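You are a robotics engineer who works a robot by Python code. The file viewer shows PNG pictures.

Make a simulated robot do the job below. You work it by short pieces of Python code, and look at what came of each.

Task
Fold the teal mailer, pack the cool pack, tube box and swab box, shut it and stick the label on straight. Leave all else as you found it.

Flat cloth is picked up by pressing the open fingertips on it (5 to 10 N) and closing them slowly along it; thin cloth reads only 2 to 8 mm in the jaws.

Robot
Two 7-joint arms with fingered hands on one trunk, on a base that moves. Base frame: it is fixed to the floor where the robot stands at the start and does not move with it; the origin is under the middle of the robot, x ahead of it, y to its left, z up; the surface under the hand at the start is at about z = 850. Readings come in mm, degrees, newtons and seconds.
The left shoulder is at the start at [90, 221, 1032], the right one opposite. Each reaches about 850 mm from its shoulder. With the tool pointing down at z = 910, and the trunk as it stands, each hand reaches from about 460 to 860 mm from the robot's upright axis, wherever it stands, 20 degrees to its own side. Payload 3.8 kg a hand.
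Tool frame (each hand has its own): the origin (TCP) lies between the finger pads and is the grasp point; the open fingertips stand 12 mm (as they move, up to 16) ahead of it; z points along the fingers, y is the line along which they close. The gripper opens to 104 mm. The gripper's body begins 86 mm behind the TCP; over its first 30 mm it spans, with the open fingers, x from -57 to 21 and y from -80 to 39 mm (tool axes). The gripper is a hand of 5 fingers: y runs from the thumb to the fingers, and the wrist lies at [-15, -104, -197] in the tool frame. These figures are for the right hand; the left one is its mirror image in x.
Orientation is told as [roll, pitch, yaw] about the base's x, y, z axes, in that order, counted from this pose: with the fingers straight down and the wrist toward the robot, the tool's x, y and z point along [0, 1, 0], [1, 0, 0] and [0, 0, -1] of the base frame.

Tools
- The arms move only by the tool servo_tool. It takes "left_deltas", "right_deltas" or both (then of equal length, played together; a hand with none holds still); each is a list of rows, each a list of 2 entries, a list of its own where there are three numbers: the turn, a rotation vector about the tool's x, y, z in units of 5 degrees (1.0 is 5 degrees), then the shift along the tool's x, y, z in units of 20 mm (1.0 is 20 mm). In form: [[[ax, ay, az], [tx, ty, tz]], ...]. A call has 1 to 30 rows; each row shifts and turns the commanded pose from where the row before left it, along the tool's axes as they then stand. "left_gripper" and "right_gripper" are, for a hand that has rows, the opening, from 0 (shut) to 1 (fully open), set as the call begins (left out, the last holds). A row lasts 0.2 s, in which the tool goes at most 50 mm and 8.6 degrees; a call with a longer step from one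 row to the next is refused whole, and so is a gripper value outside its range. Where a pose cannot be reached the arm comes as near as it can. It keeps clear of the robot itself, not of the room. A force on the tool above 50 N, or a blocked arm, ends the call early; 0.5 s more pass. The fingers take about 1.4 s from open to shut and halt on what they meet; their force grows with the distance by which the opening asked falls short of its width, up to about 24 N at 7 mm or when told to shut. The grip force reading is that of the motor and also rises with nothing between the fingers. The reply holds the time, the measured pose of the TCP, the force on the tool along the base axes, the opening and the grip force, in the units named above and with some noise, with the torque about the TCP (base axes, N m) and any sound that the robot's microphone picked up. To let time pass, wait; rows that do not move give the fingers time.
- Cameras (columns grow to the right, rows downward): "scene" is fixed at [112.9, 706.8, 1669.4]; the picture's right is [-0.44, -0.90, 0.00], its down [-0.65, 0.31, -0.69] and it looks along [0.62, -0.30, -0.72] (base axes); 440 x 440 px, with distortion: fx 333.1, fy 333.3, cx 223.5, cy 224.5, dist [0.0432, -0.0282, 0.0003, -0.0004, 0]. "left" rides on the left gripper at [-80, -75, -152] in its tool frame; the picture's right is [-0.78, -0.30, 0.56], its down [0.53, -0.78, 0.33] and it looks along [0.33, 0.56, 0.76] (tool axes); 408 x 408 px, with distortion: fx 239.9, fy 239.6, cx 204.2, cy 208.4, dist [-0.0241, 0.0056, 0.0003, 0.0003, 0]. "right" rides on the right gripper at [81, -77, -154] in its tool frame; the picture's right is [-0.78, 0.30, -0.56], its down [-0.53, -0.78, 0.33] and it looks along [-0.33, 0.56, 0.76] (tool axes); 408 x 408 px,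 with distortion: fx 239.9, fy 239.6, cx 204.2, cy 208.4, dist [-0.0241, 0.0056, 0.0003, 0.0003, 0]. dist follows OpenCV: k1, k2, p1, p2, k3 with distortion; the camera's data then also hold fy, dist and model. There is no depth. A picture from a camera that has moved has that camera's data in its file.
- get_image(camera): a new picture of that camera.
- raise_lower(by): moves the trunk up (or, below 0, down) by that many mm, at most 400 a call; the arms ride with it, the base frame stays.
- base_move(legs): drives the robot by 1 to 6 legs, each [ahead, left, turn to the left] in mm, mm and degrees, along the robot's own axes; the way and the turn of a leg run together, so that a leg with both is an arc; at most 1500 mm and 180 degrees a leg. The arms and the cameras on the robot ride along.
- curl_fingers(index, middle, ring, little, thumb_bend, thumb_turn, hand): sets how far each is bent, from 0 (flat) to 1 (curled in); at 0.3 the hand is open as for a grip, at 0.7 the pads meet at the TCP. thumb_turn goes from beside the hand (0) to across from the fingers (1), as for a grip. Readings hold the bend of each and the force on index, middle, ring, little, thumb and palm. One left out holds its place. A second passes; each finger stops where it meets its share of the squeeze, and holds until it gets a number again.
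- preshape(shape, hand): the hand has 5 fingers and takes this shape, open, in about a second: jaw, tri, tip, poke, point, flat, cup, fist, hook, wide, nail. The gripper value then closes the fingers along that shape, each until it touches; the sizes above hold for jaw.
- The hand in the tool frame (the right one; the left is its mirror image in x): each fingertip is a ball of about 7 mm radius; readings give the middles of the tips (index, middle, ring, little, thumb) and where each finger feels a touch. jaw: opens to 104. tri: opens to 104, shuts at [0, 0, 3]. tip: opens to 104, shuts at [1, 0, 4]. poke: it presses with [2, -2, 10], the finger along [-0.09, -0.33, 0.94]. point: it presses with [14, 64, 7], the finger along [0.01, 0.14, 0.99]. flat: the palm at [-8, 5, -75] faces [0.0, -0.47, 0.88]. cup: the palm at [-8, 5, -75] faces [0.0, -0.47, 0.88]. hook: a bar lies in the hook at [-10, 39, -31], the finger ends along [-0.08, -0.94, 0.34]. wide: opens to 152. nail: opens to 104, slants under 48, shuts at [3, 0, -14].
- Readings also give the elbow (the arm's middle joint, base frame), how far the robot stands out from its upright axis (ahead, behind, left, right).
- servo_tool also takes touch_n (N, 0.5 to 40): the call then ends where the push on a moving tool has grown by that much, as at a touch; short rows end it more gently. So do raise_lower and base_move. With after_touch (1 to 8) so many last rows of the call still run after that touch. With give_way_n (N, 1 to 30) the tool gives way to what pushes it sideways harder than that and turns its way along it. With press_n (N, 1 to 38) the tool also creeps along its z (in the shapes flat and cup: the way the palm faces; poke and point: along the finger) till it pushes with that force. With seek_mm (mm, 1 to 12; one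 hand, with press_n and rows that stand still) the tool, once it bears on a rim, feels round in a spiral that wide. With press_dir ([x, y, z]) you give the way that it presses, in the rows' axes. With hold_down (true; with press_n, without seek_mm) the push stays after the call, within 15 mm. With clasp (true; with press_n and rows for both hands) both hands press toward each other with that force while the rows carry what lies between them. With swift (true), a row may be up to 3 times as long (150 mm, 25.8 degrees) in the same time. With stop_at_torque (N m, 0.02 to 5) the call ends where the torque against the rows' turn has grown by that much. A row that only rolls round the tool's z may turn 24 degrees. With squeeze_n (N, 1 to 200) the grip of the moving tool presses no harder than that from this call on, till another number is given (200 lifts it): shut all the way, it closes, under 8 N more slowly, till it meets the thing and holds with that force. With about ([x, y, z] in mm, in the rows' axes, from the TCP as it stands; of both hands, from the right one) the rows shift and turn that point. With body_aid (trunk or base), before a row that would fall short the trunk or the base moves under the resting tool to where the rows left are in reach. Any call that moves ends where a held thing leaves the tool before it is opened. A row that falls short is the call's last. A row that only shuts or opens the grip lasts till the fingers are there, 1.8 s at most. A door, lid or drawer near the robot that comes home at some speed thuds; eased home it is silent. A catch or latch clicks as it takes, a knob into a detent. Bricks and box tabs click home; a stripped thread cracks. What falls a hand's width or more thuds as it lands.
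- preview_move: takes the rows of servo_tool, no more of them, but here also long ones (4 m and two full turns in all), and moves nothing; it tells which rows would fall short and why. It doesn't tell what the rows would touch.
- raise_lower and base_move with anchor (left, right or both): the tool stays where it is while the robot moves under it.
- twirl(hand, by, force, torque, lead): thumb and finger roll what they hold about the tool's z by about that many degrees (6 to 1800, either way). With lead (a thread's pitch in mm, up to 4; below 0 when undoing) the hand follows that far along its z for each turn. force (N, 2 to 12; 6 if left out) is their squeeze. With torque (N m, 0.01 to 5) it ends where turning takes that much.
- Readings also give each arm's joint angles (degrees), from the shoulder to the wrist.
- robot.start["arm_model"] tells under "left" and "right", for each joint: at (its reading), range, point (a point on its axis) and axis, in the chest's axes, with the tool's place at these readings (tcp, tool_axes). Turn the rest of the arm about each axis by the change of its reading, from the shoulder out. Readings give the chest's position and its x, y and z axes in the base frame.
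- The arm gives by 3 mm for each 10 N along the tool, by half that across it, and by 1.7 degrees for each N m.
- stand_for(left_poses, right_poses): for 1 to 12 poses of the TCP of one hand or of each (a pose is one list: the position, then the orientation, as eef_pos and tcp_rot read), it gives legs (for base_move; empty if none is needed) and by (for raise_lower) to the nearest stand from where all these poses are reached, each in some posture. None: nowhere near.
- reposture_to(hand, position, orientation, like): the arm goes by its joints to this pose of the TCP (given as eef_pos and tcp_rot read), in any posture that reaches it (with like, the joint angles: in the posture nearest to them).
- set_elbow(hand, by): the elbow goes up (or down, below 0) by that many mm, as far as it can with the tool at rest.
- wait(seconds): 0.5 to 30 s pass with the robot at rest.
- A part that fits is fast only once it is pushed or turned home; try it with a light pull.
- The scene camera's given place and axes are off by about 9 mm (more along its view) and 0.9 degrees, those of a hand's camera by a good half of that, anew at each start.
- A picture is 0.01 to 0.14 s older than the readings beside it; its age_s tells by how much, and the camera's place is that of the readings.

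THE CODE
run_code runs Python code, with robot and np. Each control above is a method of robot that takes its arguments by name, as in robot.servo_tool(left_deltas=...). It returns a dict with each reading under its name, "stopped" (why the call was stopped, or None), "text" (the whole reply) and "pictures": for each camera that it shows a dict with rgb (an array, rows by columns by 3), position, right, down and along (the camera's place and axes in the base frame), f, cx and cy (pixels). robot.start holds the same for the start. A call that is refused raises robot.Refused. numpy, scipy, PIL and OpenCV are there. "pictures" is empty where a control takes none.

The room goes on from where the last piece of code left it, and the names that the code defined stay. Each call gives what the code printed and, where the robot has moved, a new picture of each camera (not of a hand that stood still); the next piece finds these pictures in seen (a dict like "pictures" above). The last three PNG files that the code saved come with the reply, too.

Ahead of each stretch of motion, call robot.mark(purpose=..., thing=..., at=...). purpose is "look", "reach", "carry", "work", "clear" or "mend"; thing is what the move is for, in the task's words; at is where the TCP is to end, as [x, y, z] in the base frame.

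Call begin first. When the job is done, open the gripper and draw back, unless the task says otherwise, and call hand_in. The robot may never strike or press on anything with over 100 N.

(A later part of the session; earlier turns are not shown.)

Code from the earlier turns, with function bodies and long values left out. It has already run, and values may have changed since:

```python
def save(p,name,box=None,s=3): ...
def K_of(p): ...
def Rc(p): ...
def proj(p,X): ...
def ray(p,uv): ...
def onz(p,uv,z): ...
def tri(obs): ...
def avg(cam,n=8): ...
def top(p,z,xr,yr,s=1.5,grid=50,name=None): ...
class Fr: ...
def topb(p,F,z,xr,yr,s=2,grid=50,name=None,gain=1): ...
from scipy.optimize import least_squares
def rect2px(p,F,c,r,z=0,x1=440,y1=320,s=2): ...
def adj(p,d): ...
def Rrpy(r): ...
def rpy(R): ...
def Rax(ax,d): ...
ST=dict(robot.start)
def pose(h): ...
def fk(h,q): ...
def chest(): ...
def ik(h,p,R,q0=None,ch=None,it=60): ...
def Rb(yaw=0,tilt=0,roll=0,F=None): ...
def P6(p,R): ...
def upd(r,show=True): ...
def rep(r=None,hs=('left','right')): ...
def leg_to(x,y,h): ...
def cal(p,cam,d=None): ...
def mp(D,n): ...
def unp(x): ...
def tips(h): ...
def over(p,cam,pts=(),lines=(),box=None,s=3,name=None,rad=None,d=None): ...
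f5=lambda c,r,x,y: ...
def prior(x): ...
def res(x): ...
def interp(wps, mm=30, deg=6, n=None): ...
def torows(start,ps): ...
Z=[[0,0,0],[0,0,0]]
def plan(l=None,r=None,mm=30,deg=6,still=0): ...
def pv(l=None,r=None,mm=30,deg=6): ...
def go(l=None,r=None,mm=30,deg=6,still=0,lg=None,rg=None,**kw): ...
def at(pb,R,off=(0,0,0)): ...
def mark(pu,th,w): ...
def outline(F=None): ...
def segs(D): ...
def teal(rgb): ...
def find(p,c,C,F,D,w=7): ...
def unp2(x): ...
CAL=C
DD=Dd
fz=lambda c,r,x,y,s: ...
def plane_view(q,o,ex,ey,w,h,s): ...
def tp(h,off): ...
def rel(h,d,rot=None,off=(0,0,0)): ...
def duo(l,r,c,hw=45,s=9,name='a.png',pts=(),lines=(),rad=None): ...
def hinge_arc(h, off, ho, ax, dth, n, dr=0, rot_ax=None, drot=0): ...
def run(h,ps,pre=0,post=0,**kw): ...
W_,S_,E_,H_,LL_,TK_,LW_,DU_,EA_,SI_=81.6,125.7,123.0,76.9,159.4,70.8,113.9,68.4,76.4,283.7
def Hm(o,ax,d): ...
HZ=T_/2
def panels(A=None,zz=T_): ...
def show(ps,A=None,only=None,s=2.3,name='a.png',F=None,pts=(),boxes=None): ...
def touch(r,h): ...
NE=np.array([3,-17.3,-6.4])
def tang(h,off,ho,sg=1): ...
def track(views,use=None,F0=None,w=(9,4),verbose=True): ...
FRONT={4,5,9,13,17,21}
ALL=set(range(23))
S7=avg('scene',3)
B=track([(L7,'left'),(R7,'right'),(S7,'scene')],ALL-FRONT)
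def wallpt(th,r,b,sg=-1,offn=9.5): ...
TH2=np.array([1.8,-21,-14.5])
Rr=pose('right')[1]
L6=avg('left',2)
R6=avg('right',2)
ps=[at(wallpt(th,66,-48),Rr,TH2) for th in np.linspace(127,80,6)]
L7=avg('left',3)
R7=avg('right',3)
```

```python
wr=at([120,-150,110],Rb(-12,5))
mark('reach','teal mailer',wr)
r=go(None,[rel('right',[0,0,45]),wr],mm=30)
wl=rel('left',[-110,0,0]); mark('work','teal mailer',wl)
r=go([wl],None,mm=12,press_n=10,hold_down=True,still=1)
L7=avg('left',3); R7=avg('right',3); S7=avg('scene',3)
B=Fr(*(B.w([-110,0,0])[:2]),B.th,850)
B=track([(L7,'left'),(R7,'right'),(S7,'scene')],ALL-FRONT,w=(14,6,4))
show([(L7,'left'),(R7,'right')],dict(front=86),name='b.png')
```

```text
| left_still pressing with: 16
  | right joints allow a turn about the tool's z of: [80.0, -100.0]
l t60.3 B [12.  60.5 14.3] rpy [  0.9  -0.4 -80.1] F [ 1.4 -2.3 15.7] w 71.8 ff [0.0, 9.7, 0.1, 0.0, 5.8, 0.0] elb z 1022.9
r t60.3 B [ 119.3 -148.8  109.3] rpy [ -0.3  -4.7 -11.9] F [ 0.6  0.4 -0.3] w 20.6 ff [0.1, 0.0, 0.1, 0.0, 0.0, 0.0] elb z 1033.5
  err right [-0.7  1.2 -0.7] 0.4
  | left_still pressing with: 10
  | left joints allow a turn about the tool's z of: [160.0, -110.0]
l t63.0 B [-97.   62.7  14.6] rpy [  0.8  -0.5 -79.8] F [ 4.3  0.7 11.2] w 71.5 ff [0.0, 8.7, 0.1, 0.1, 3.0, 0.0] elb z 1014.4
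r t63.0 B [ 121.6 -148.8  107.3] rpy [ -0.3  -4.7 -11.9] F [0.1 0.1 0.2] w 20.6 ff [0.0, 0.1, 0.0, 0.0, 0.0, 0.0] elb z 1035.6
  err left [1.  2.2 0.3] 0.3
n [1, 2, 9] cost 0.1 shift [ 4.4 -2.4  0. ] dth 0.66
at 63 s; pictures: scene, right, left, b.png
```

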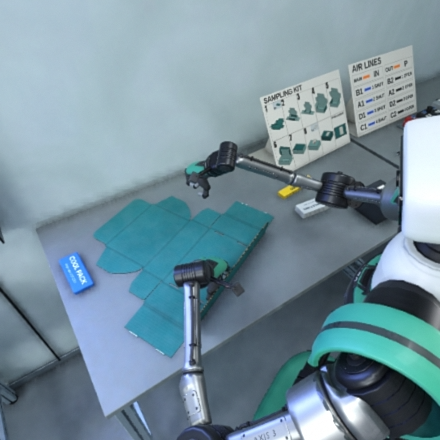

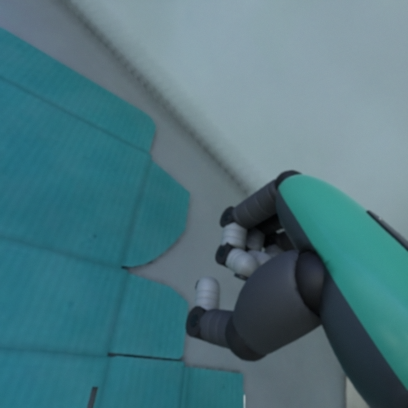

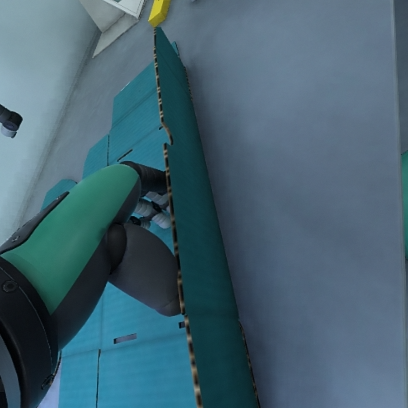

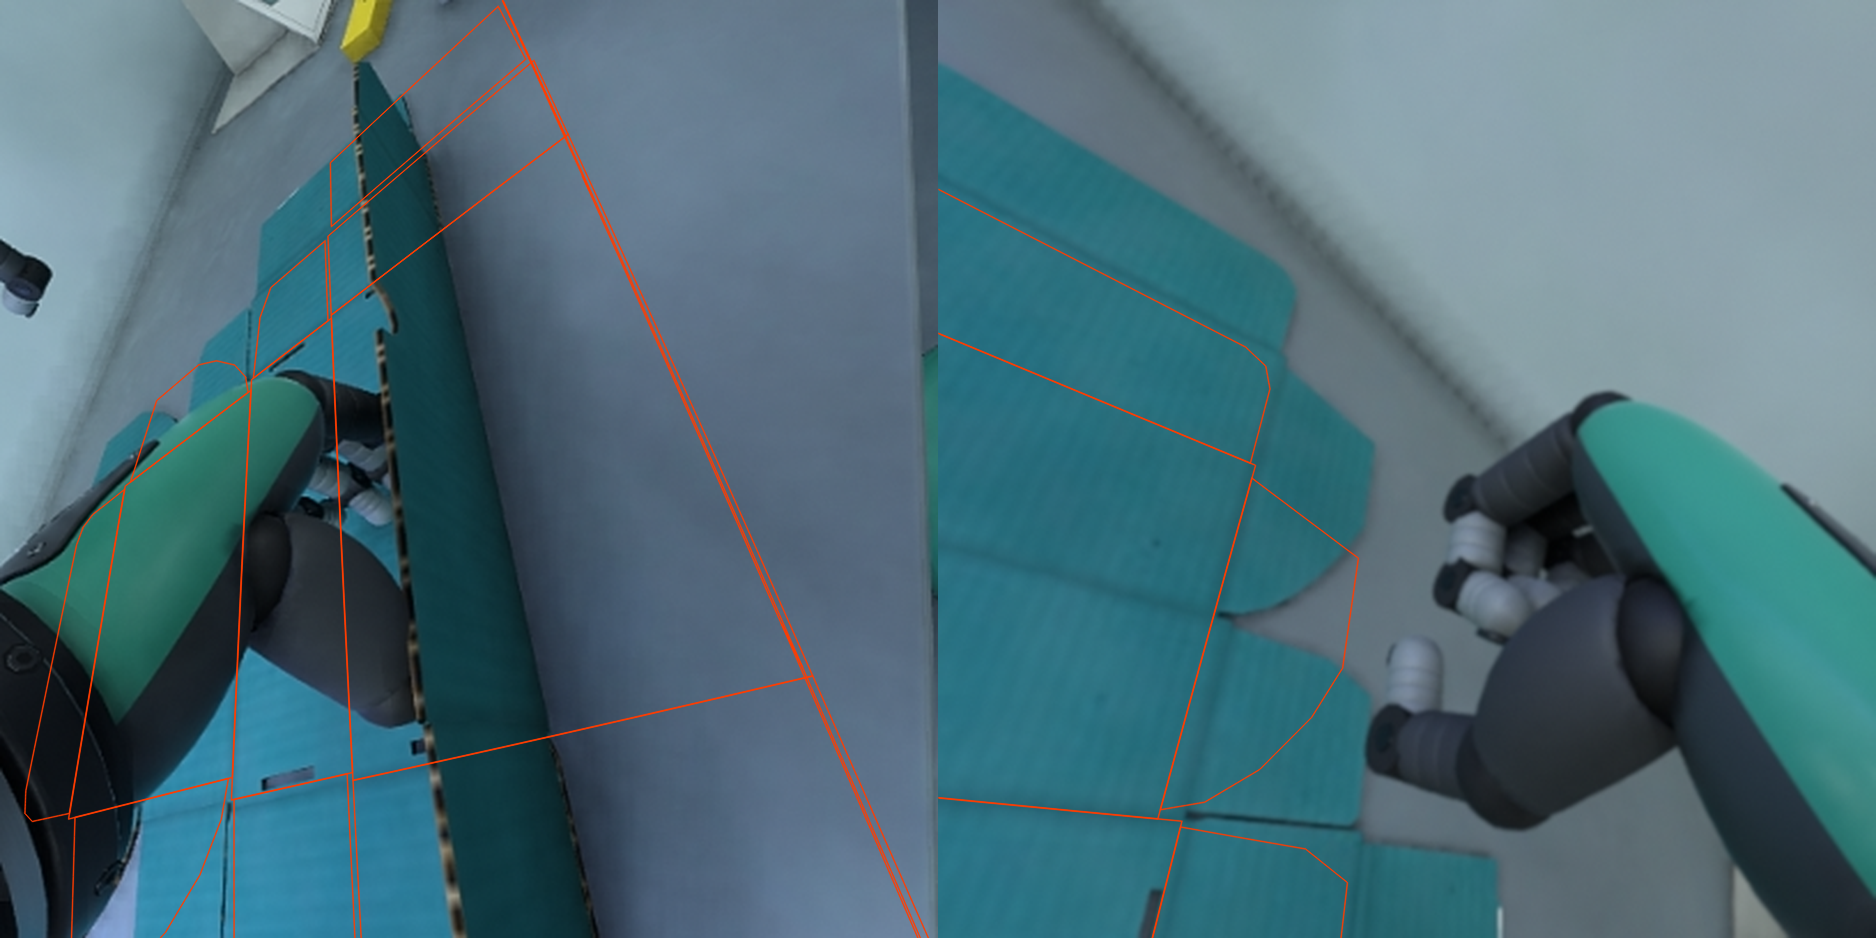

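```python
def search(views,use,F,da=(0,),db=(0,),dth=(0,)):
    best=None
    for a in da:
      for b in db:
        for t in dth:
            F1=Fr(*F.w([a,b,0])[:2],F.th+t,850); F2=track(views,use,F1,w=(9,4),verbose=False); F3=Fr(*F2.o[:2],F2.th,853)
            n=sum(len([o for o in find(p,c,CAL,F3,DD,2) if o[0] in use]) for p,c in views)
            if best is None or n>best[0]: best=(n,F2)
    print('best',best[0],np.round(F.l(best[1].o),1),round(best[1].th-F.th,2)); return best[1]
B=search([(L7,'left'),(R7,'right'),(S7,'scene')],ALL-FRONT,B,da=(55,70,85),db=(-10,),dth=(0,3))
rep(); print(B.o,B.th,np.round(B.l(tips('left')),1))
show([(L7,'left'),(R7,'right')],dict(front=86),name='b.png'); show([(S7,'scene')],dict(front=86),name='a.png',boxes=[(70,170,310,390)])
```

```text
best 60 [77.4  0.5  0. ] -0.13
l t63.0 B [-68.2  64.3  14.6] rpy [  0.8  -0.5 -80.4] F [ 4.3  0.7 11.2] w 71.5 ff [0.0, 8.7, 0.1, 0.1, 3.0, 0.0] elb z 1014.4
r t63.0 B [ 148.4 -149.2  107.3] rpy [ -0.3  -4.7 -12.5] F [0.1 0.1 0.2] w 20.6 ff [0.0, 0.1, 0.0, 0.0, 0.0, 0.0] elb z 1035.6
[688.17891806 463.25432722 850.        ] 32.46148651225371 [[-66.5  20.6  10.6]
 [-48.7  22.9  10.9]
 [-33.4  25.6  14.4]
 [-19.3  26.9  29. ]
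 [-75.3 107.5  11.3]]
at 63 s; pictures: b.png, a.png
```

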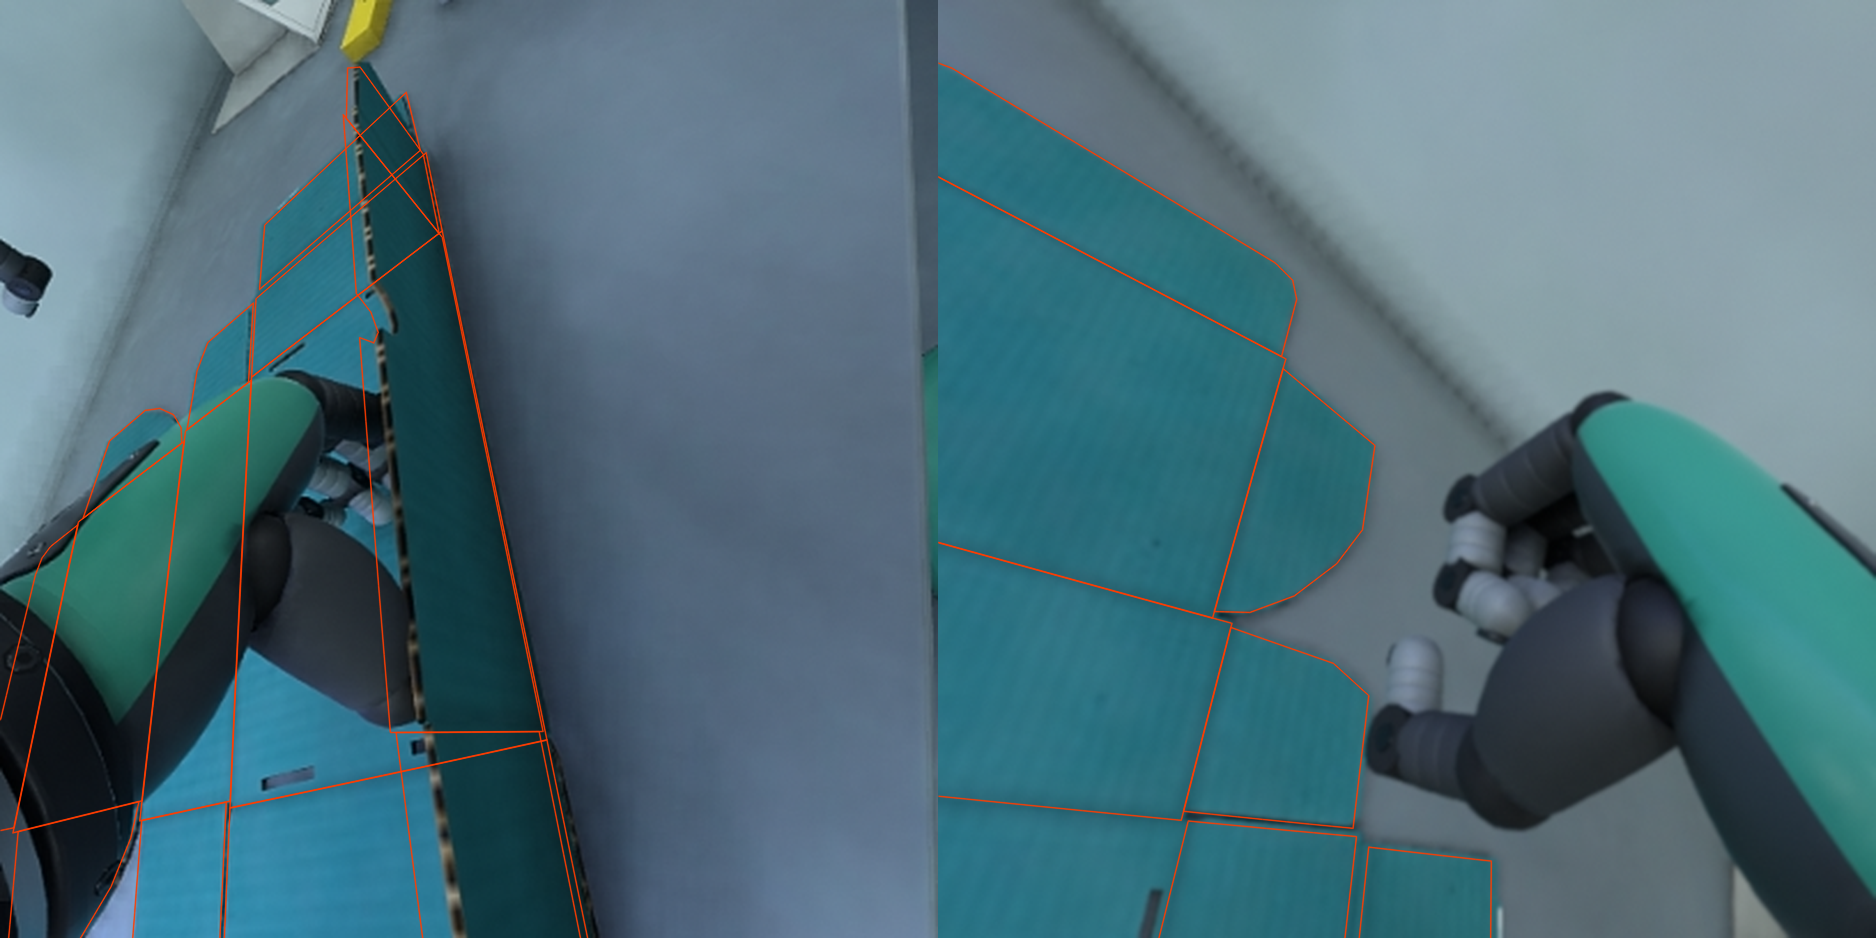

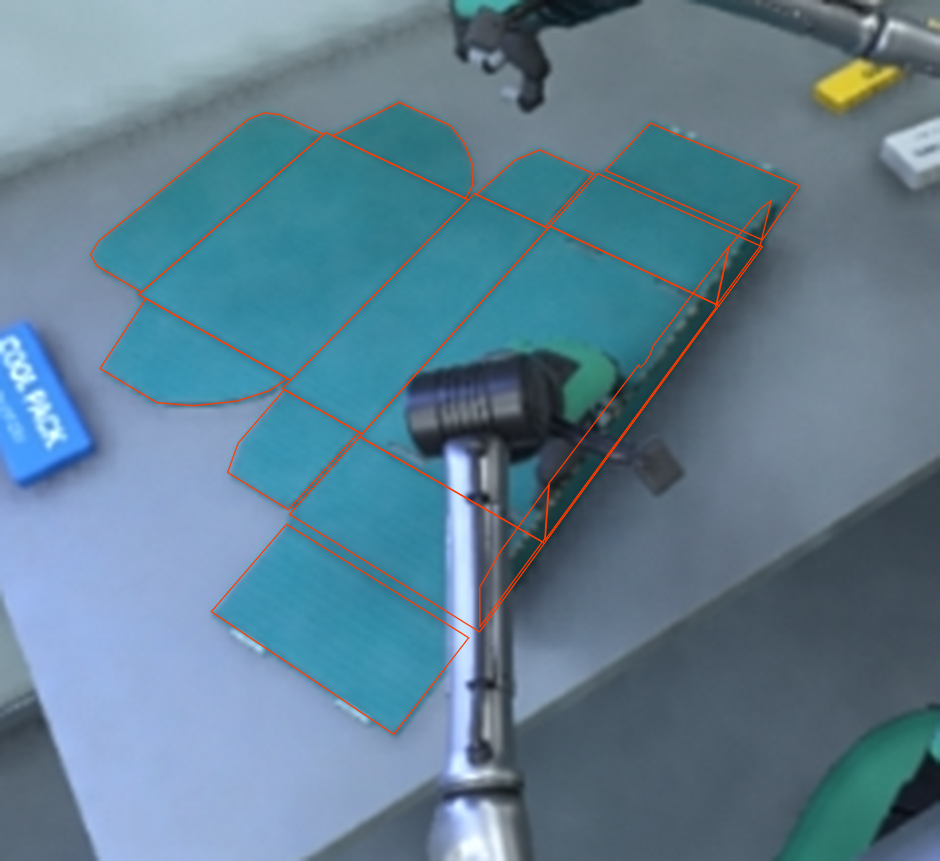

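```python
IX=np.array([2.5,19.5,-14.5])
for pull in (50,70,90):
    for yaw in (-18,-8):
        w=at([318-pull,-135,8],Rb(yaw,0),IX); q,e,pts=ik('right',*w); print(pull,yaw,np.round(q),round(e,1),np.round(B.l(pts[3])), robot.preview_move(**plan(None,[w]))['text'].split('\n')[0][:120])
print(B.l(ST['chest position']))
```

```text
50 -18 [ 75.  -2. -51.  22.  21. -53.  43.] 16.8 [-192. -150.  270.] right hand would fall short: row 6 (row 6: the arm is stretched; short by 17.0 mm and 1.0 degrees; the last pose is in r
50 -8 [ 76.   0. -53.  22.  31. -49.  29.] 13.6 [-191. -160.  270.] right hand would fall short: row 6 (row 6: the arm is stretched; short by 12.0 mm and 1.0 degrees; the last pose is in r
70 -18 [ 76.  -5. -45.  17.  17. -53.  40.] 0.2 [-194. -169.  252.] every row is in reach
70 -8 [ 73.   1. -45.  26.  24. -52.  28.] 0.0 [-198. -195.  235.] every row is in reach
90 -18 [ 68.   4. -46.  40.  16. -63.  45.] 0.1 [-209. -212.  208.] every row is in reach
90 -8 [ 66.   7. -45.  43.  22. -59.  33.] 0.1 [-213. -228.  203.] every row is in reach
[-503.05281205   26.13385269  333.7       ]
at 63 s; pictures: scene
```

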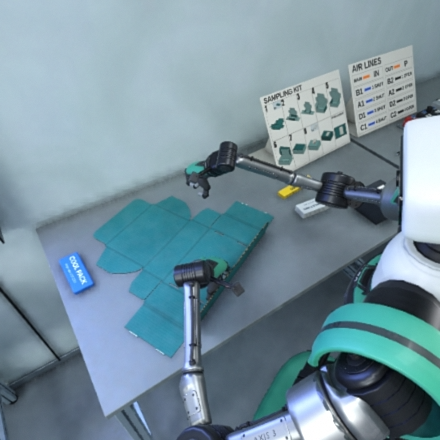

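```python
wl=rel('left',[-85,-3,0]); mark('work','teal mailer',wl)
r=go([wl],None,mm=10,press_n=4,still=1)
r=go([rel('left',[10,0,16]),rel('left',[66,0,16]),rel('left',[70,0,3])],None,mm=18)
r=upd(robot.servo_tool(left_deltas=[Z]*6,press_n=18,hold_down=True))
L7=avg('left',3); R7=avg('right',3); S7=avg('scene',3)
B=search([(L7,'left'),(R7,'right'),(S7,'scene')],ALL-FRONT,B,da=(-85,-72),db=(-3,),dth=(0,3))
rep(); print(B.o,B.th,np.round(B.l(tips('left')),1))
show([(L7,'left'),(R7,'right')],dict(front=86),name='b.png')
```

```text
| left joints allow a turn about the tool's z of: [190.0, -120.0]
l t65.5 B [-154.6   61.9   14.4] rpy [  0.6   0.1 -80.5] F [ 0.5 -0.3  4.9] w 73.1 ff [2.7, 5.5, 0.1, 0.1, 0.1, 0.1] elb z 1015.1
r t65.5 B [ 148.6 -149.2  107.2] rpy [ -0.3  -4.7 -12.5] F [ 0.6  0.8 -0.6] w 20.6 ff [0.0, 0.0, 0.0, 0.0, 0.0, 0.0] elb z 1035.6
  err left [-1.4  0.6 -0.2] 0.6
  | left joints allow a turn about the tool's z of: [170.0, -100.0]
l t67.0 B [-85.1  63.7  15.8] rpy [  0.2   0.4 -80.6] F [-0.7 -0.4  1.5] w 73.3 ff [0.0, 1.1, 0.0, 0.1, 0.0, 0.1] elb z 1012.3
r t67.0 B [ 148.6 -149.2  107.3] rpy [ -0.3  -4.7 -12.5] F [0.5 0.2 0.4] w 20.6 ff [0.0, 0.0, 0.0, 0.0, 0.1, 0.1] elb z 1035.6
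  err left [-0.5  1.8 -1.6] 0.5
  | left_mean force: [-1.27, 0.17, 15.38]
  | left_still pressing with: 18
  | right_mean force: [-0.19, -0.02, 0.19]
  | left joints allow a turn about the tool's z of: [170.0, -110.0]
l t68.7 B [-86.2  62.2  13.7] rpy [  0.8  -0.4 -80.6] F [-1.3  1.4 17.9] w 71.7 ff [0.0, 14.0, 0.0, 0.1, 4.6, 0.0] elb z 1011.5
r t68.7 B [ 145.5 -148.   109.8] rpy [ -0.3  -4.8 -12.5] F [0.1 0.2 0.4] w 20.6 ff [0.1, 0.0, 0.1, 0.1, 0.1, 0.0] elb z 1034.0
best 48 [-74.3   6.3   0. ] 7.5
l t68.7 B [-4.4 56.9 13.7] rpy [  0.8  -0.4 -88.1] F [-1.1  1.5 17.9] w 71.7 ff [0.0, 14.0, 0.0, 0.1, 4.6, 0.0] elb z 1011.5
r t68.7 B [ 197.8 -181.7  109.8] rpy [ -0.3  -4.8 -20. ] F [0.1 0.2 0.4] w 20.6 ff [0.1, 0.0, 0.1, 0.1, 0.1, 0.0] elb z 1034.0
[622.06080828 428.69798576 850.        ] 39.9620228583148 [[ -9.3  13.    9.5]
 [  7.7  14.2  10.4]
 [ 24.9  13.9  13.4]
 [ 39.1  13.3  28. ]
 [ -5.3 102.5  10.6]]
at 69 s; pictures: scene, left, b.png
```

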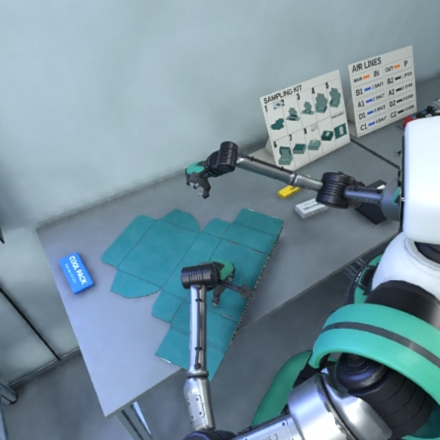

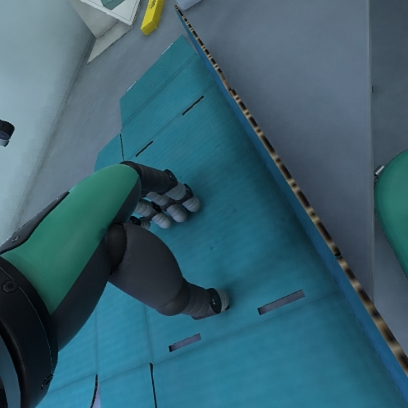

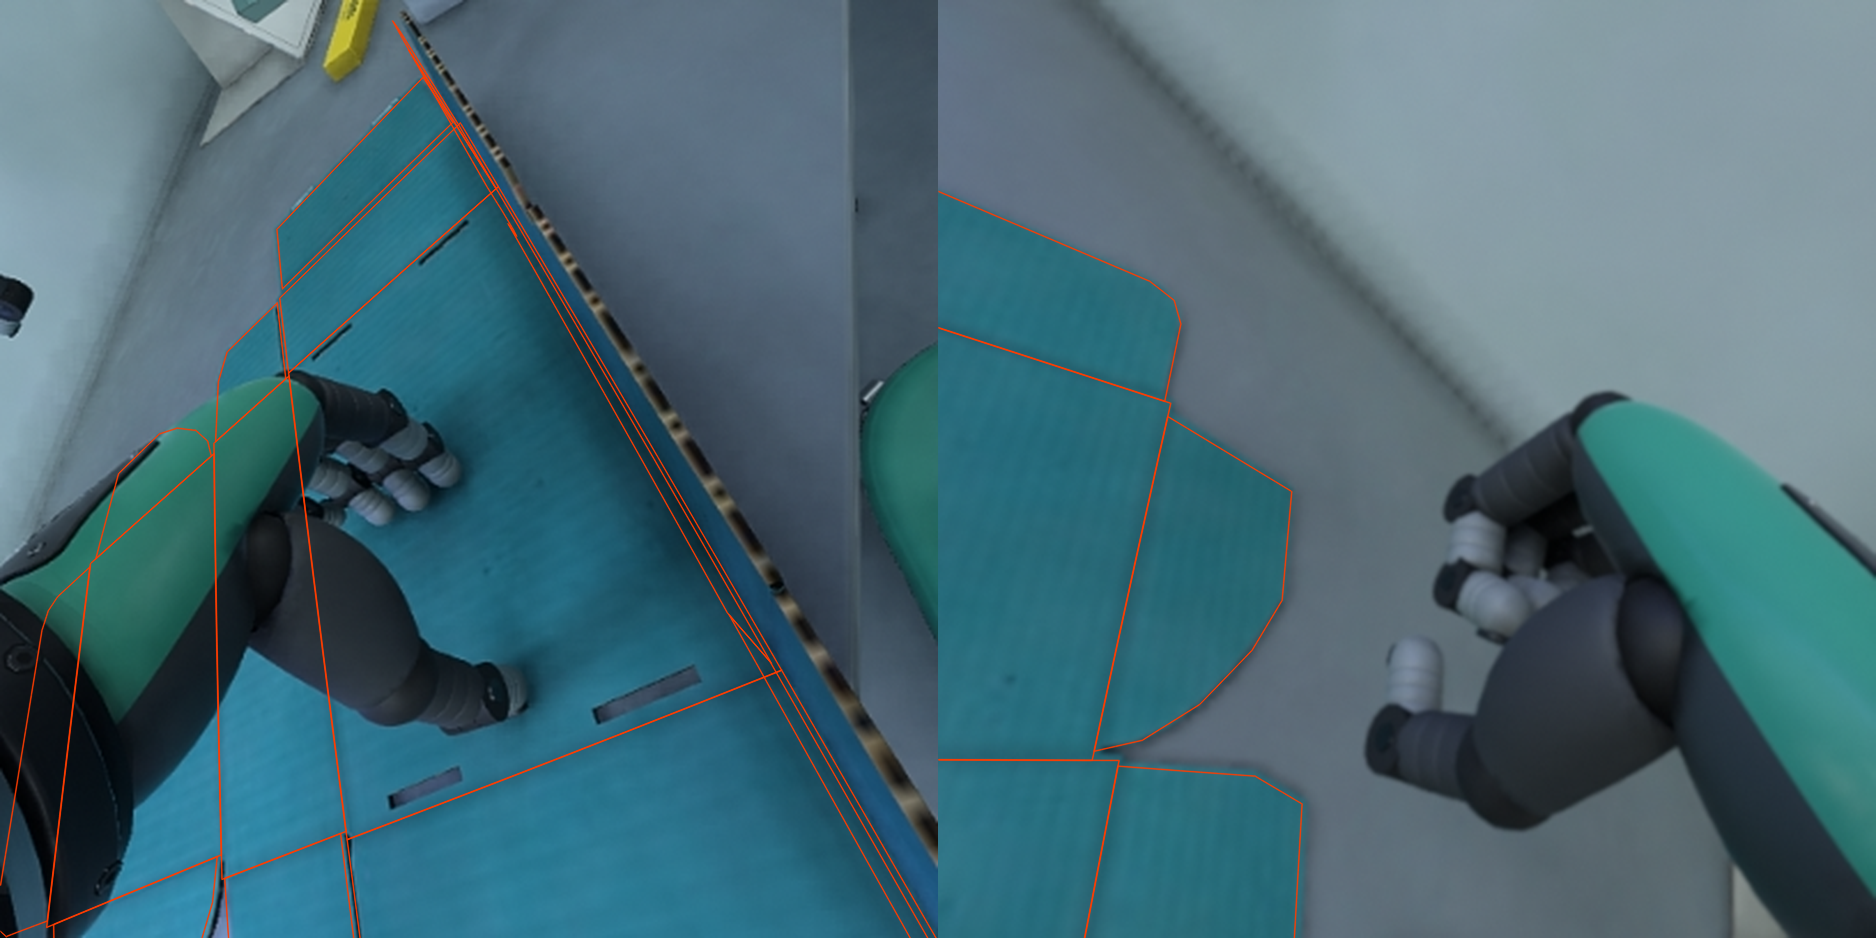

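```python
for yaw in (-18,-8):
    w=at([315,-137,8],Rb(yaw,0),IX); q,e,pts=ik('right',*w); print(yaw,np.round(q),round(e,1),np.round(B.l(pts[3])), robot.preview_move(**plan(None,[w]))['text'].split('\n')[0][:220])
print(B.l(ST['chest position']),ST['stands out'],ST['robot x, y, heading'])
S7=avg('scene',3); save(S7,'a.png',(140,200,440,440),4)
topb(cal(R7,'right'),B,3,(150,400),(-240,-40),4,grid=25,name='b.png');
```

```text
-18 [ 75.  -4. -52.  22.  25. -52.  38.] 10.0 [-139. -125.  270.] right hand would fall short: row 6 (row 6: the arm is stretched; short by 10.0 mm and 0.0 degrees; the last pose is in reach with the trunk moved by -150.0 mm; with body_aid the robot looks for a place from which the row
-8 [ 76.  -3. -54.  20.  36. -47.  22.] 8.6 [-138. -129.  274.] right hand would fall short: row 6 (row 6: the arm is stretched; short by 7.0 mm and 1.0 degrees; the last pose is in reach with the trunk moved by -150.0 mm; with body_aid the robot looks for a place from which the rows
[-423.06333392   76.75053951  333.8       ] [697.0, 360.0, 487.0, 386.0] [251.1, 215.0, 29.4]
at 69 s; pictures: scene, a.png, b.png
```

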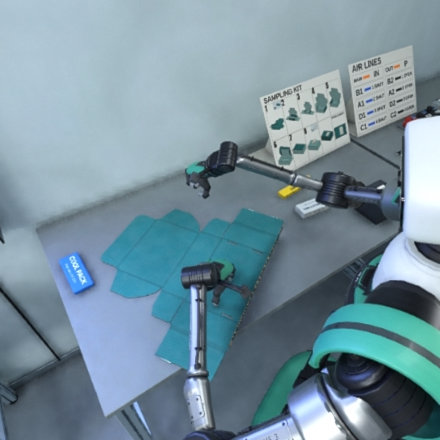

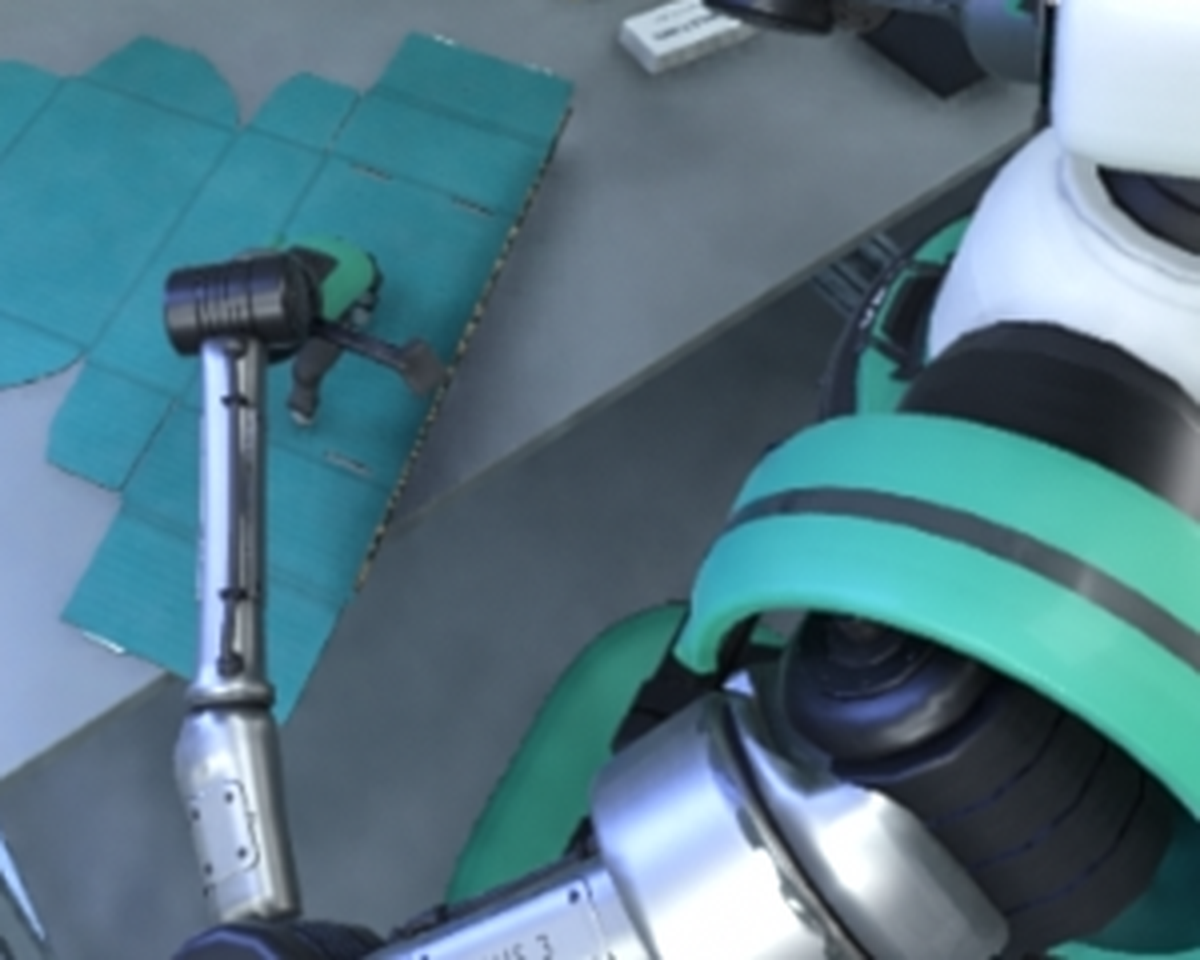

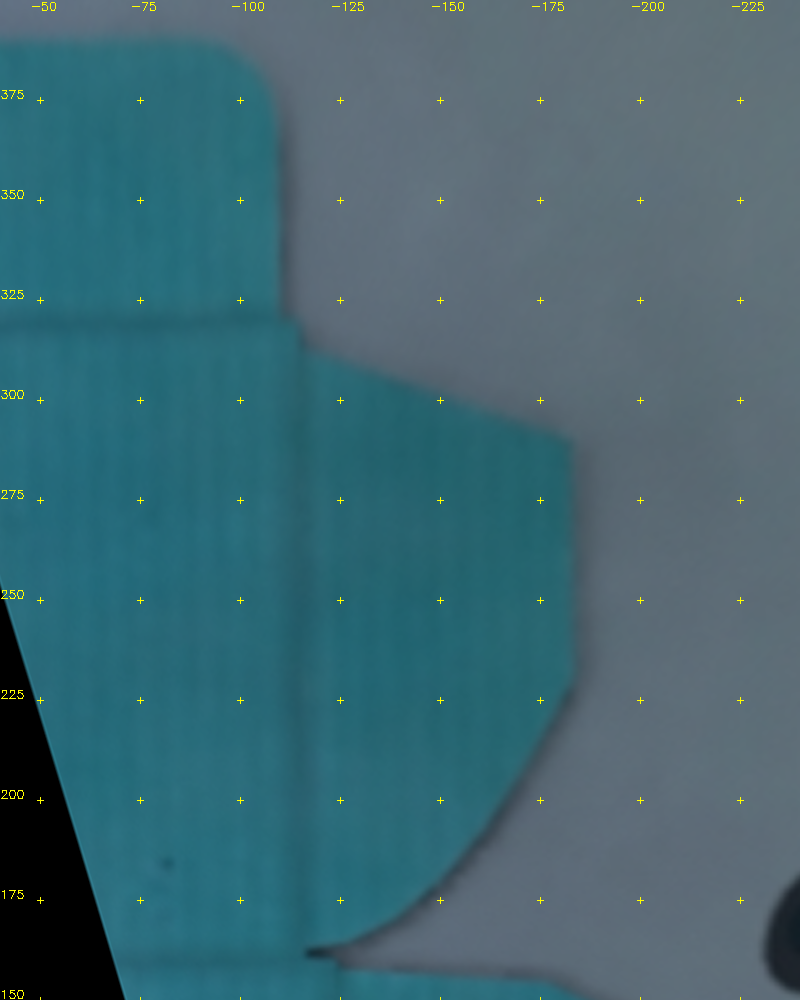

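```python
w=at([318,-141,22],Rb(-19,0),IX); mark('reach','teal mailer',w)
r=upd(robot.base_move(legs=[[0,0,10]],anchor='left'))
print(ST['robot x, y, heading']); pv(None,[w])
r=go(None,[w],mm=25,rg=0.25)
r=upd(robot.curl_fingers(thumb_turn=0.0,thumb_bend=0.2,hand='right'),False); print(ST['right_fingertips'],ST['right_bend'])
L7=avg('left',3); R7=avg('right',3); S7=avg('scene',3)
B=track([(L7,'left'),(R7,'right'),(S7,'scene')],ALL-FRONT)
rep(); show([(L7,'left'),(R7,'right')],dict(front=80),name='b.png',pts=tips('right'))
```

```text
| left_still pressing with: 18
l t70.6 B [-4.  57.6 14.9] rpy [  0.6  -0.4 -88. ] F [-1.3  2.9 17.2] w 74.0 ff [0.0, 12.9, 0.0, 0.1, 4.8, 0.0] elb z 996.5
r t70.6 B [234.2 -69.4 108.9] rpy [ -0.4  -4.8 -10.1] F [-0.5 -0.3  1.1] w 20.6 ff [0.1, 0.0, 0.0, 0.1, 0.0, 0.0] elb z 1038.6
[247.3, 215.4, 39.3]
every row is in reach
right fingertips at the last pose, as now bent (base frame): [[927.0, 514.0, 907.0], [939.0, 504.0, 905.0], [942.0, 488.0, 913.0], [946.0, 476.0, 920.0], [919.0, 508.0, 873.0]]
  | left_still pressing with: 18
  | right joints allow a turn about the tool's z of: [30.0, -50.0]
l t72.3 B [-4.  57.1 14.5] rpy [  0.6  -0.2 -88. ] F [-1.9  2.7 17.5] w 73.2 ff [0.1, 12.9, 0.1, 0.0, 4.8, 0.0] elb z 1000.6
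r t72.3 B [ 297.1 -138.2    6.6] rpy [  0.1   0.3 -19. ] F [ 0.3 -0.3  0.1] w 26.0 ff [0.0, 0.1, 0.0, 0.0, 0.1, 0.0] elb z 1053.4
  err right [-1.7 -1.2 -0.9] 0.3
[[1.7, 19.2, -13.4], [-9.1, -4.5, -46.9], [-24.7, -7.6, -55.0], [-37.7, -8.1, -61.4], [13.5, -57.4, -1.0]] [0.71, 0.93, 0.95, 0.96, 0.38, 0.98]
n [8, 5, 32] cost 4.8 shift [-0.9 -0.3  0. ] dth 0.30
l t73.5 B [-2.2 57.7 13.5] rpy [  0.7  -0.5 -88.4] F [-0.7  1.9 19. ] w 73.3 ff [0.0, 12.2, 0.1, 0.1, 6.2, 0.0] elb z 995.2
r t73.5 B [ 297.5 -139.5    9.5] rpy [  0.1   0.6 -19.3] F [ 0.1 -0.2  3.4] w 64.6 ff [0.0, 0.0, 0.0, 0.0, 3.1, 0.0] elb z 1055.8
at 73 s; pictures: scene, right, b.png
```

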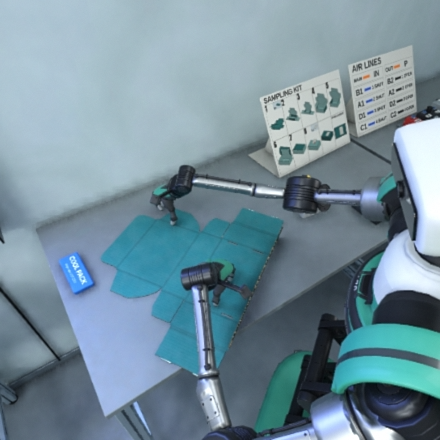

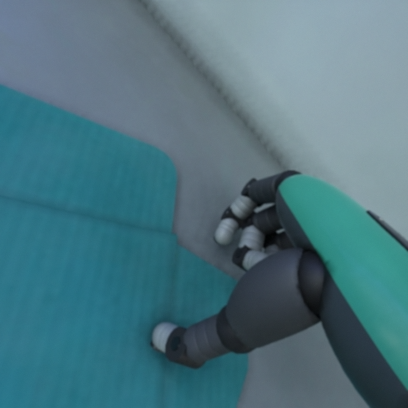

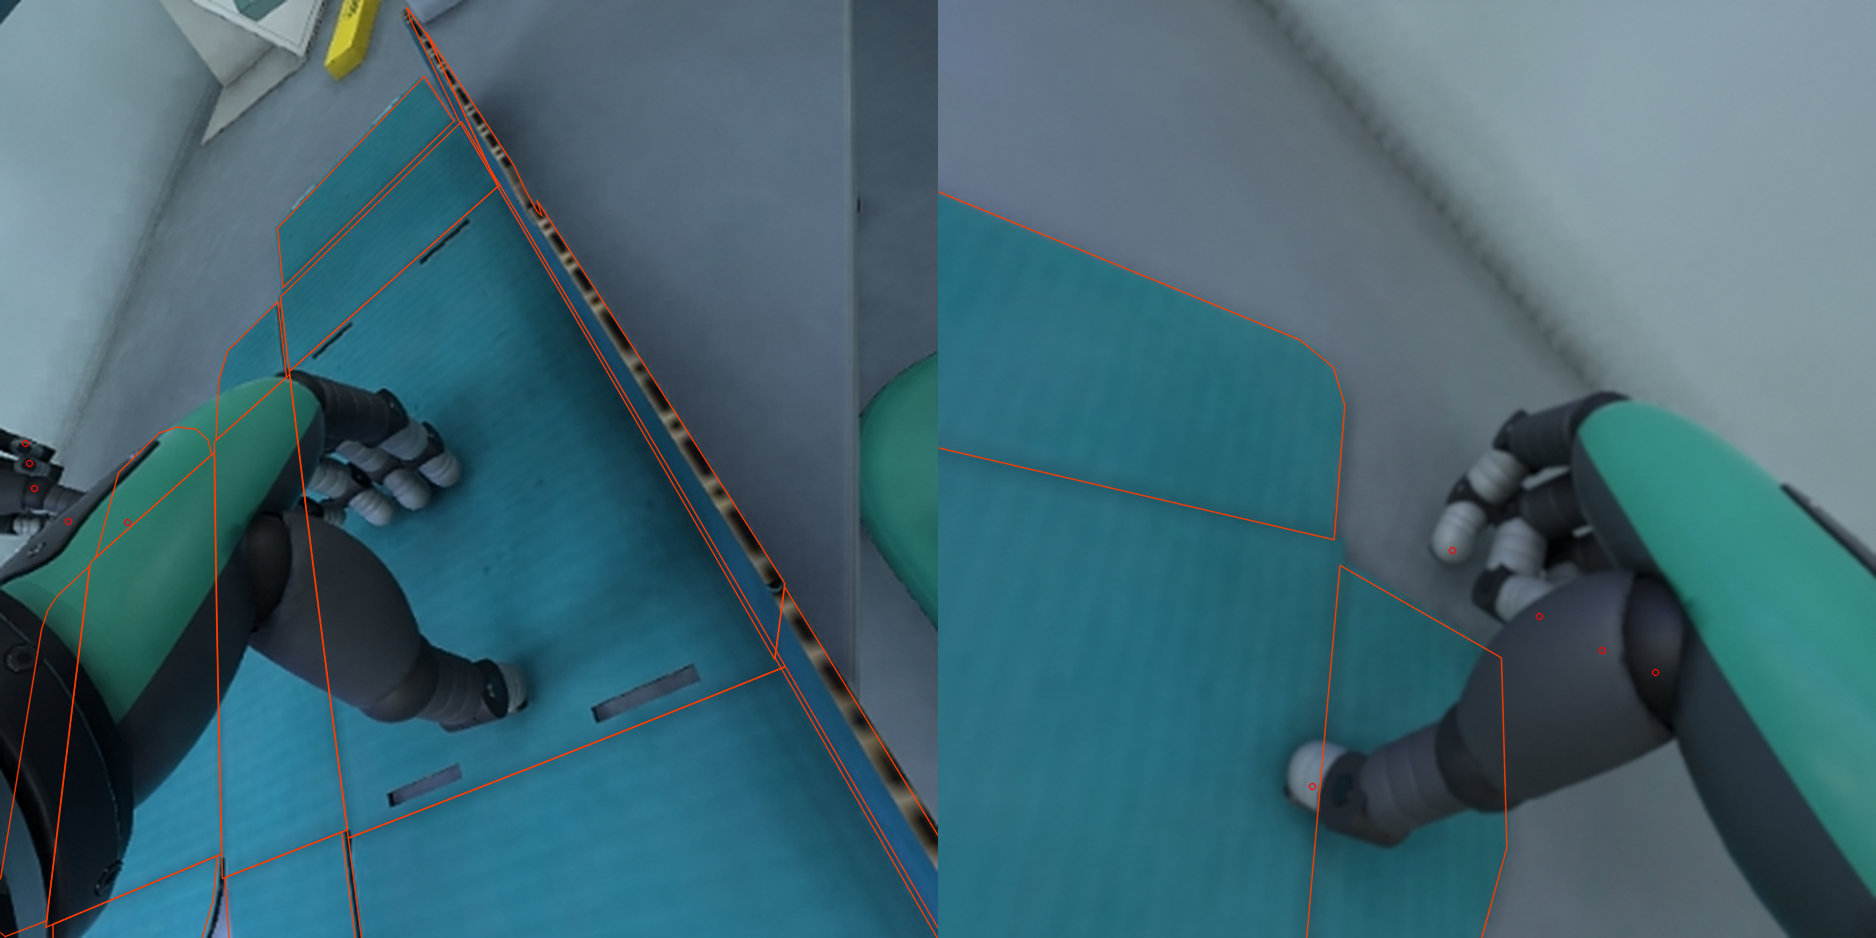

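```python
r=go(None,[rel('right',[0,0,18])],mm=18)
r=upd(robot.curl_fingers(thumb_turn=0.0,thumb_bend=0.2,hand='right'),False); print(ST['right_fingertips'],ST['right_bend'])
R7=avg('right',3); S7=avg('scene',3); save(S7,'a.png',(120,140,240,260),7)
```

```text
| left_still pressing with: 18
  | right joints allow a turn about the tool's z of: [30.0, -50.0]
l t74.9 B [-1.9 57.7 13.4] rpy [  0.7  -0.5 -88.4] F [-0.2  2.5 18. ] w 73.3 ff [0.0, 10.2, 0.0, 0.1, 7.5, 0.0] elb z 995.2
r t74.9 B [ 298.6 -140.1   25.2] rpy [  0.1   0.1 -19.3] F [ 0.8 -0.6  0.6] w 86.3 ff [0.0, 0.0, 0.0, 0.0, 0.1, 0.0] elb z 1057.2
  err right [ 1.  -0.6 -2.3] 0.5
[[1.7, 19.2, -13.4], [-9.1, -4.5, -46.9], [-24.7, -7.6, -55.0], [-37.7, -8.1, -61.4], [96.0, -51.4, -52.8]] [0.71, 0.93, 0.95, 0.96, 0.3, 0.24]
at 76 s; pictures: scene, right, a.png
```

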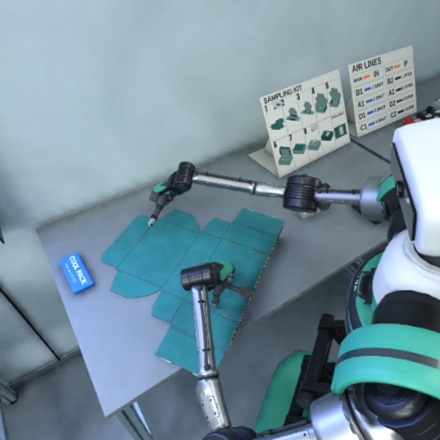

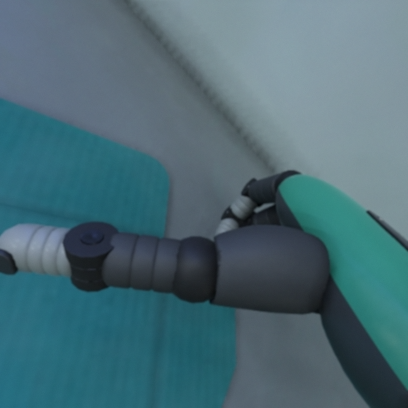

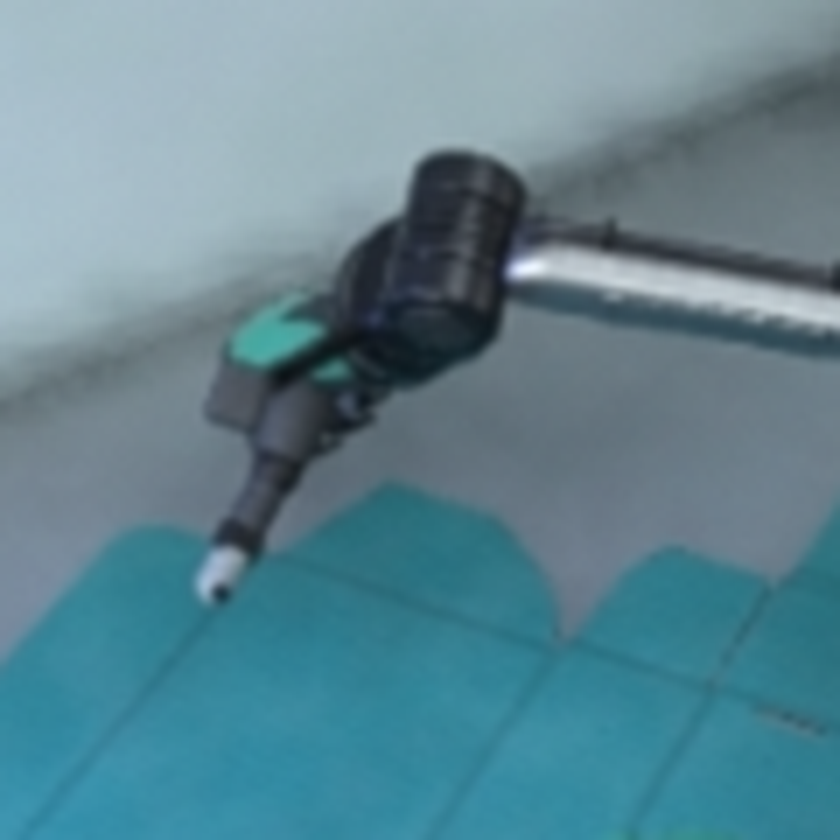

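```python
w=at([317,-141,13],Rb(-19,0),IX); mark('reach','teal mailer',w)
r=go(None,[w],mm=14); c=tp('right',IX); print(c)
r=go(None,[rel('right',[0,0,3-c[2]])],mm=1.5,touch_n=2); print(tp('right',IX),touch(r,'right'),ST['right_fingertips'])
mark('work','teal mailer',rel('right',[-10,3,0]))
r=go(None,[rel('right',[-12*.946,12*.325,0.2])],mm=1.5,touch_n=5.5); print(tp('right',IX),touch(r,'right'),ST['right_fingertips'][0])
```

```text
| left_still pressing with: 18
  | right joints allow a turn about the tool's z of: [30.0, -50.0]
l t77.1 B [-2.4 57.6 13.4] rpy [  0.6  -0.3 -88.3] F [-1.8  2.4 18.2] w 75.9 ff [0.0, 10.9, 0.0, 0.1, 6.8, 0.1] elb z 1000.4
r t77.1 B [ 298.1 -137.3    0.3] rpy [  0.    0.  -19.3] F [ 0.1 -0.1  0.1] w 123.0 ff [0.1, 0.0, 0.0, 0.0, 0.0, 0.0] elb z 1052.6
  err right [ 0.4 -0.2  1.8] 0.3
[ 317.35426734 -141.326661     14.8       ]
STOPPED: stopped in row 7 (right hand): the force on the tool changed by as much as was asked; the commanded pose now lies on the row's line, as far along as the tool got
  | left_still pressing with: 18
  | right joints allow a turn about the tool's z of: [20.0, -50.0]
  | stopped in row 7 (right hand): the force on the tool changed by as much as was asked; the commanded pose now lies on the row's line, as far along as the tool got
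l t79.0 B [-2.2 57.9 13.4] rpy [  0.7  -0.5 -88.3] F [-0.3  2.2 18.7] w 73.8 ff [0.0, 12.1, 0.0, 0.0, 5.5, 0.0] elb z 998.0
r t79.0 B [ 298.3 -137.4   -7.2] rpy [  0.1  -0.1 -19.3] F [-0.2  0.2  0.9] w 124.2 ff [0.9, 0.1, 0.0, 0.0, 0.0, 0.0] elb z 1052.1
  err right [ 0.2 -0.2  4.3] 0.1
[ 317.55093549 -141.53606573    7.33835305] ['right_touch: [[5.1, 16.0, -6.7], -, -, -, -]'] [[1.7, 19.2, -13.4], [-9.1, -4.5, -46.9], [-24.7, -7.6, -55.0], [-35.6, -8.0, -62.0], [107.2, -36.0, -84.2]]
  | left_still pressing with: 18
  | right joints allow a turn about the tool's z of: [30.0, -50.0]
l t81.1 B [-2.2 58.2 13.4] rpy [  0.7  -0.5 -88.2] F [-1.5  3.1 17.5] w 73.4 ff [0.0, 12.0, 0.1, 0.0, 5.2, 0.0] elb z 998.5
r t81.1 B [ 287.7 -133.9   -6.1] rpy [  0.   -0.1 -19.3] F [ 1.4 -0.3  1.1] w 124.6 ff [1.7, 0.1, 0.0, 0.0, 0.0, 0.0] elb z 1039.9
  err right [ 0.7 -0.4  0.9] 0.1
[ 306.90844368 -137.99657175    8.43401182] ['right_touch: [[3.6, 17.0, -9.2], -, -, -, -]'] [2.3, 20.2, -13.1]
at 81 s; pictures: scene, right
```

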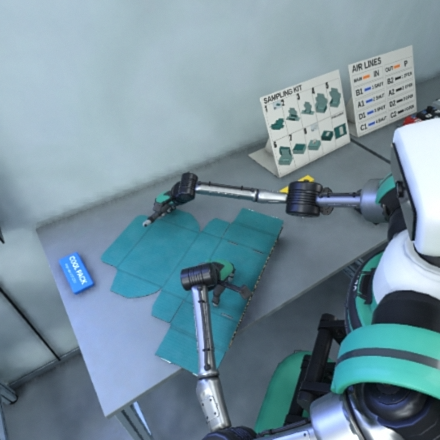

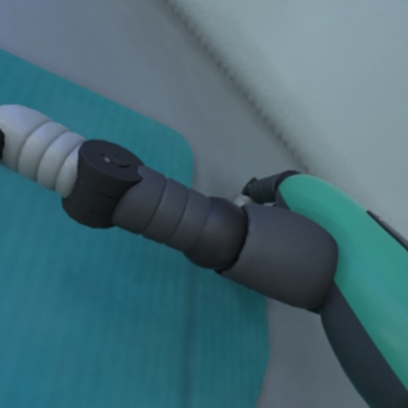

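```python
r=run('right',[rel('right',[0.5,0,-1.5]),rel('right',[0,0,-2.5]),rel('right',[-1.9,0.65,-2.5]),rel('right',[-3.8,1.3,-2.5])],post=2); print(tp('right',IX),ST['right_fingertips'][0])
```

```text
| left_mean force: [-2.65, 1.04, 17.34]
  | left_still pressing with: 18
  | right_mean force: [4.78, 2.13, 4.84]
  | right joints allow a turn about the tool's z of: [30.0, -60.0]
l t82.7 B [-2.1 57.7 13.1] rpy [  0.6  -0.4 -88.2] F [-0.9  2.2 16. ] w 72.3 ff [0.0, 12.6, 0.0, 0.0, 4.4, 0.0] elb z 1000.1
r t82.7 B [ 284.7 -133.    -7.5] rpy [  0.1  -0.2 -19.2] F [ 5.9 -1.2  5.5] w 126.1 ff [7.9, 0.1, 0.0, 0.0, 0.0, 0.0] elb z 1034.7
['left_touch: [-, [7.9, 44.6, 11.7], -, -, [-4.2, -49.6, 11.4]]', 'right_touch: [[2.4, 18.9, -8.1], -, -, -, -]']
[ 303.89460628 -137.0203103     7.07232057] [1.2, 23.5, -14.1]
at 83 s; pictures: scene
```

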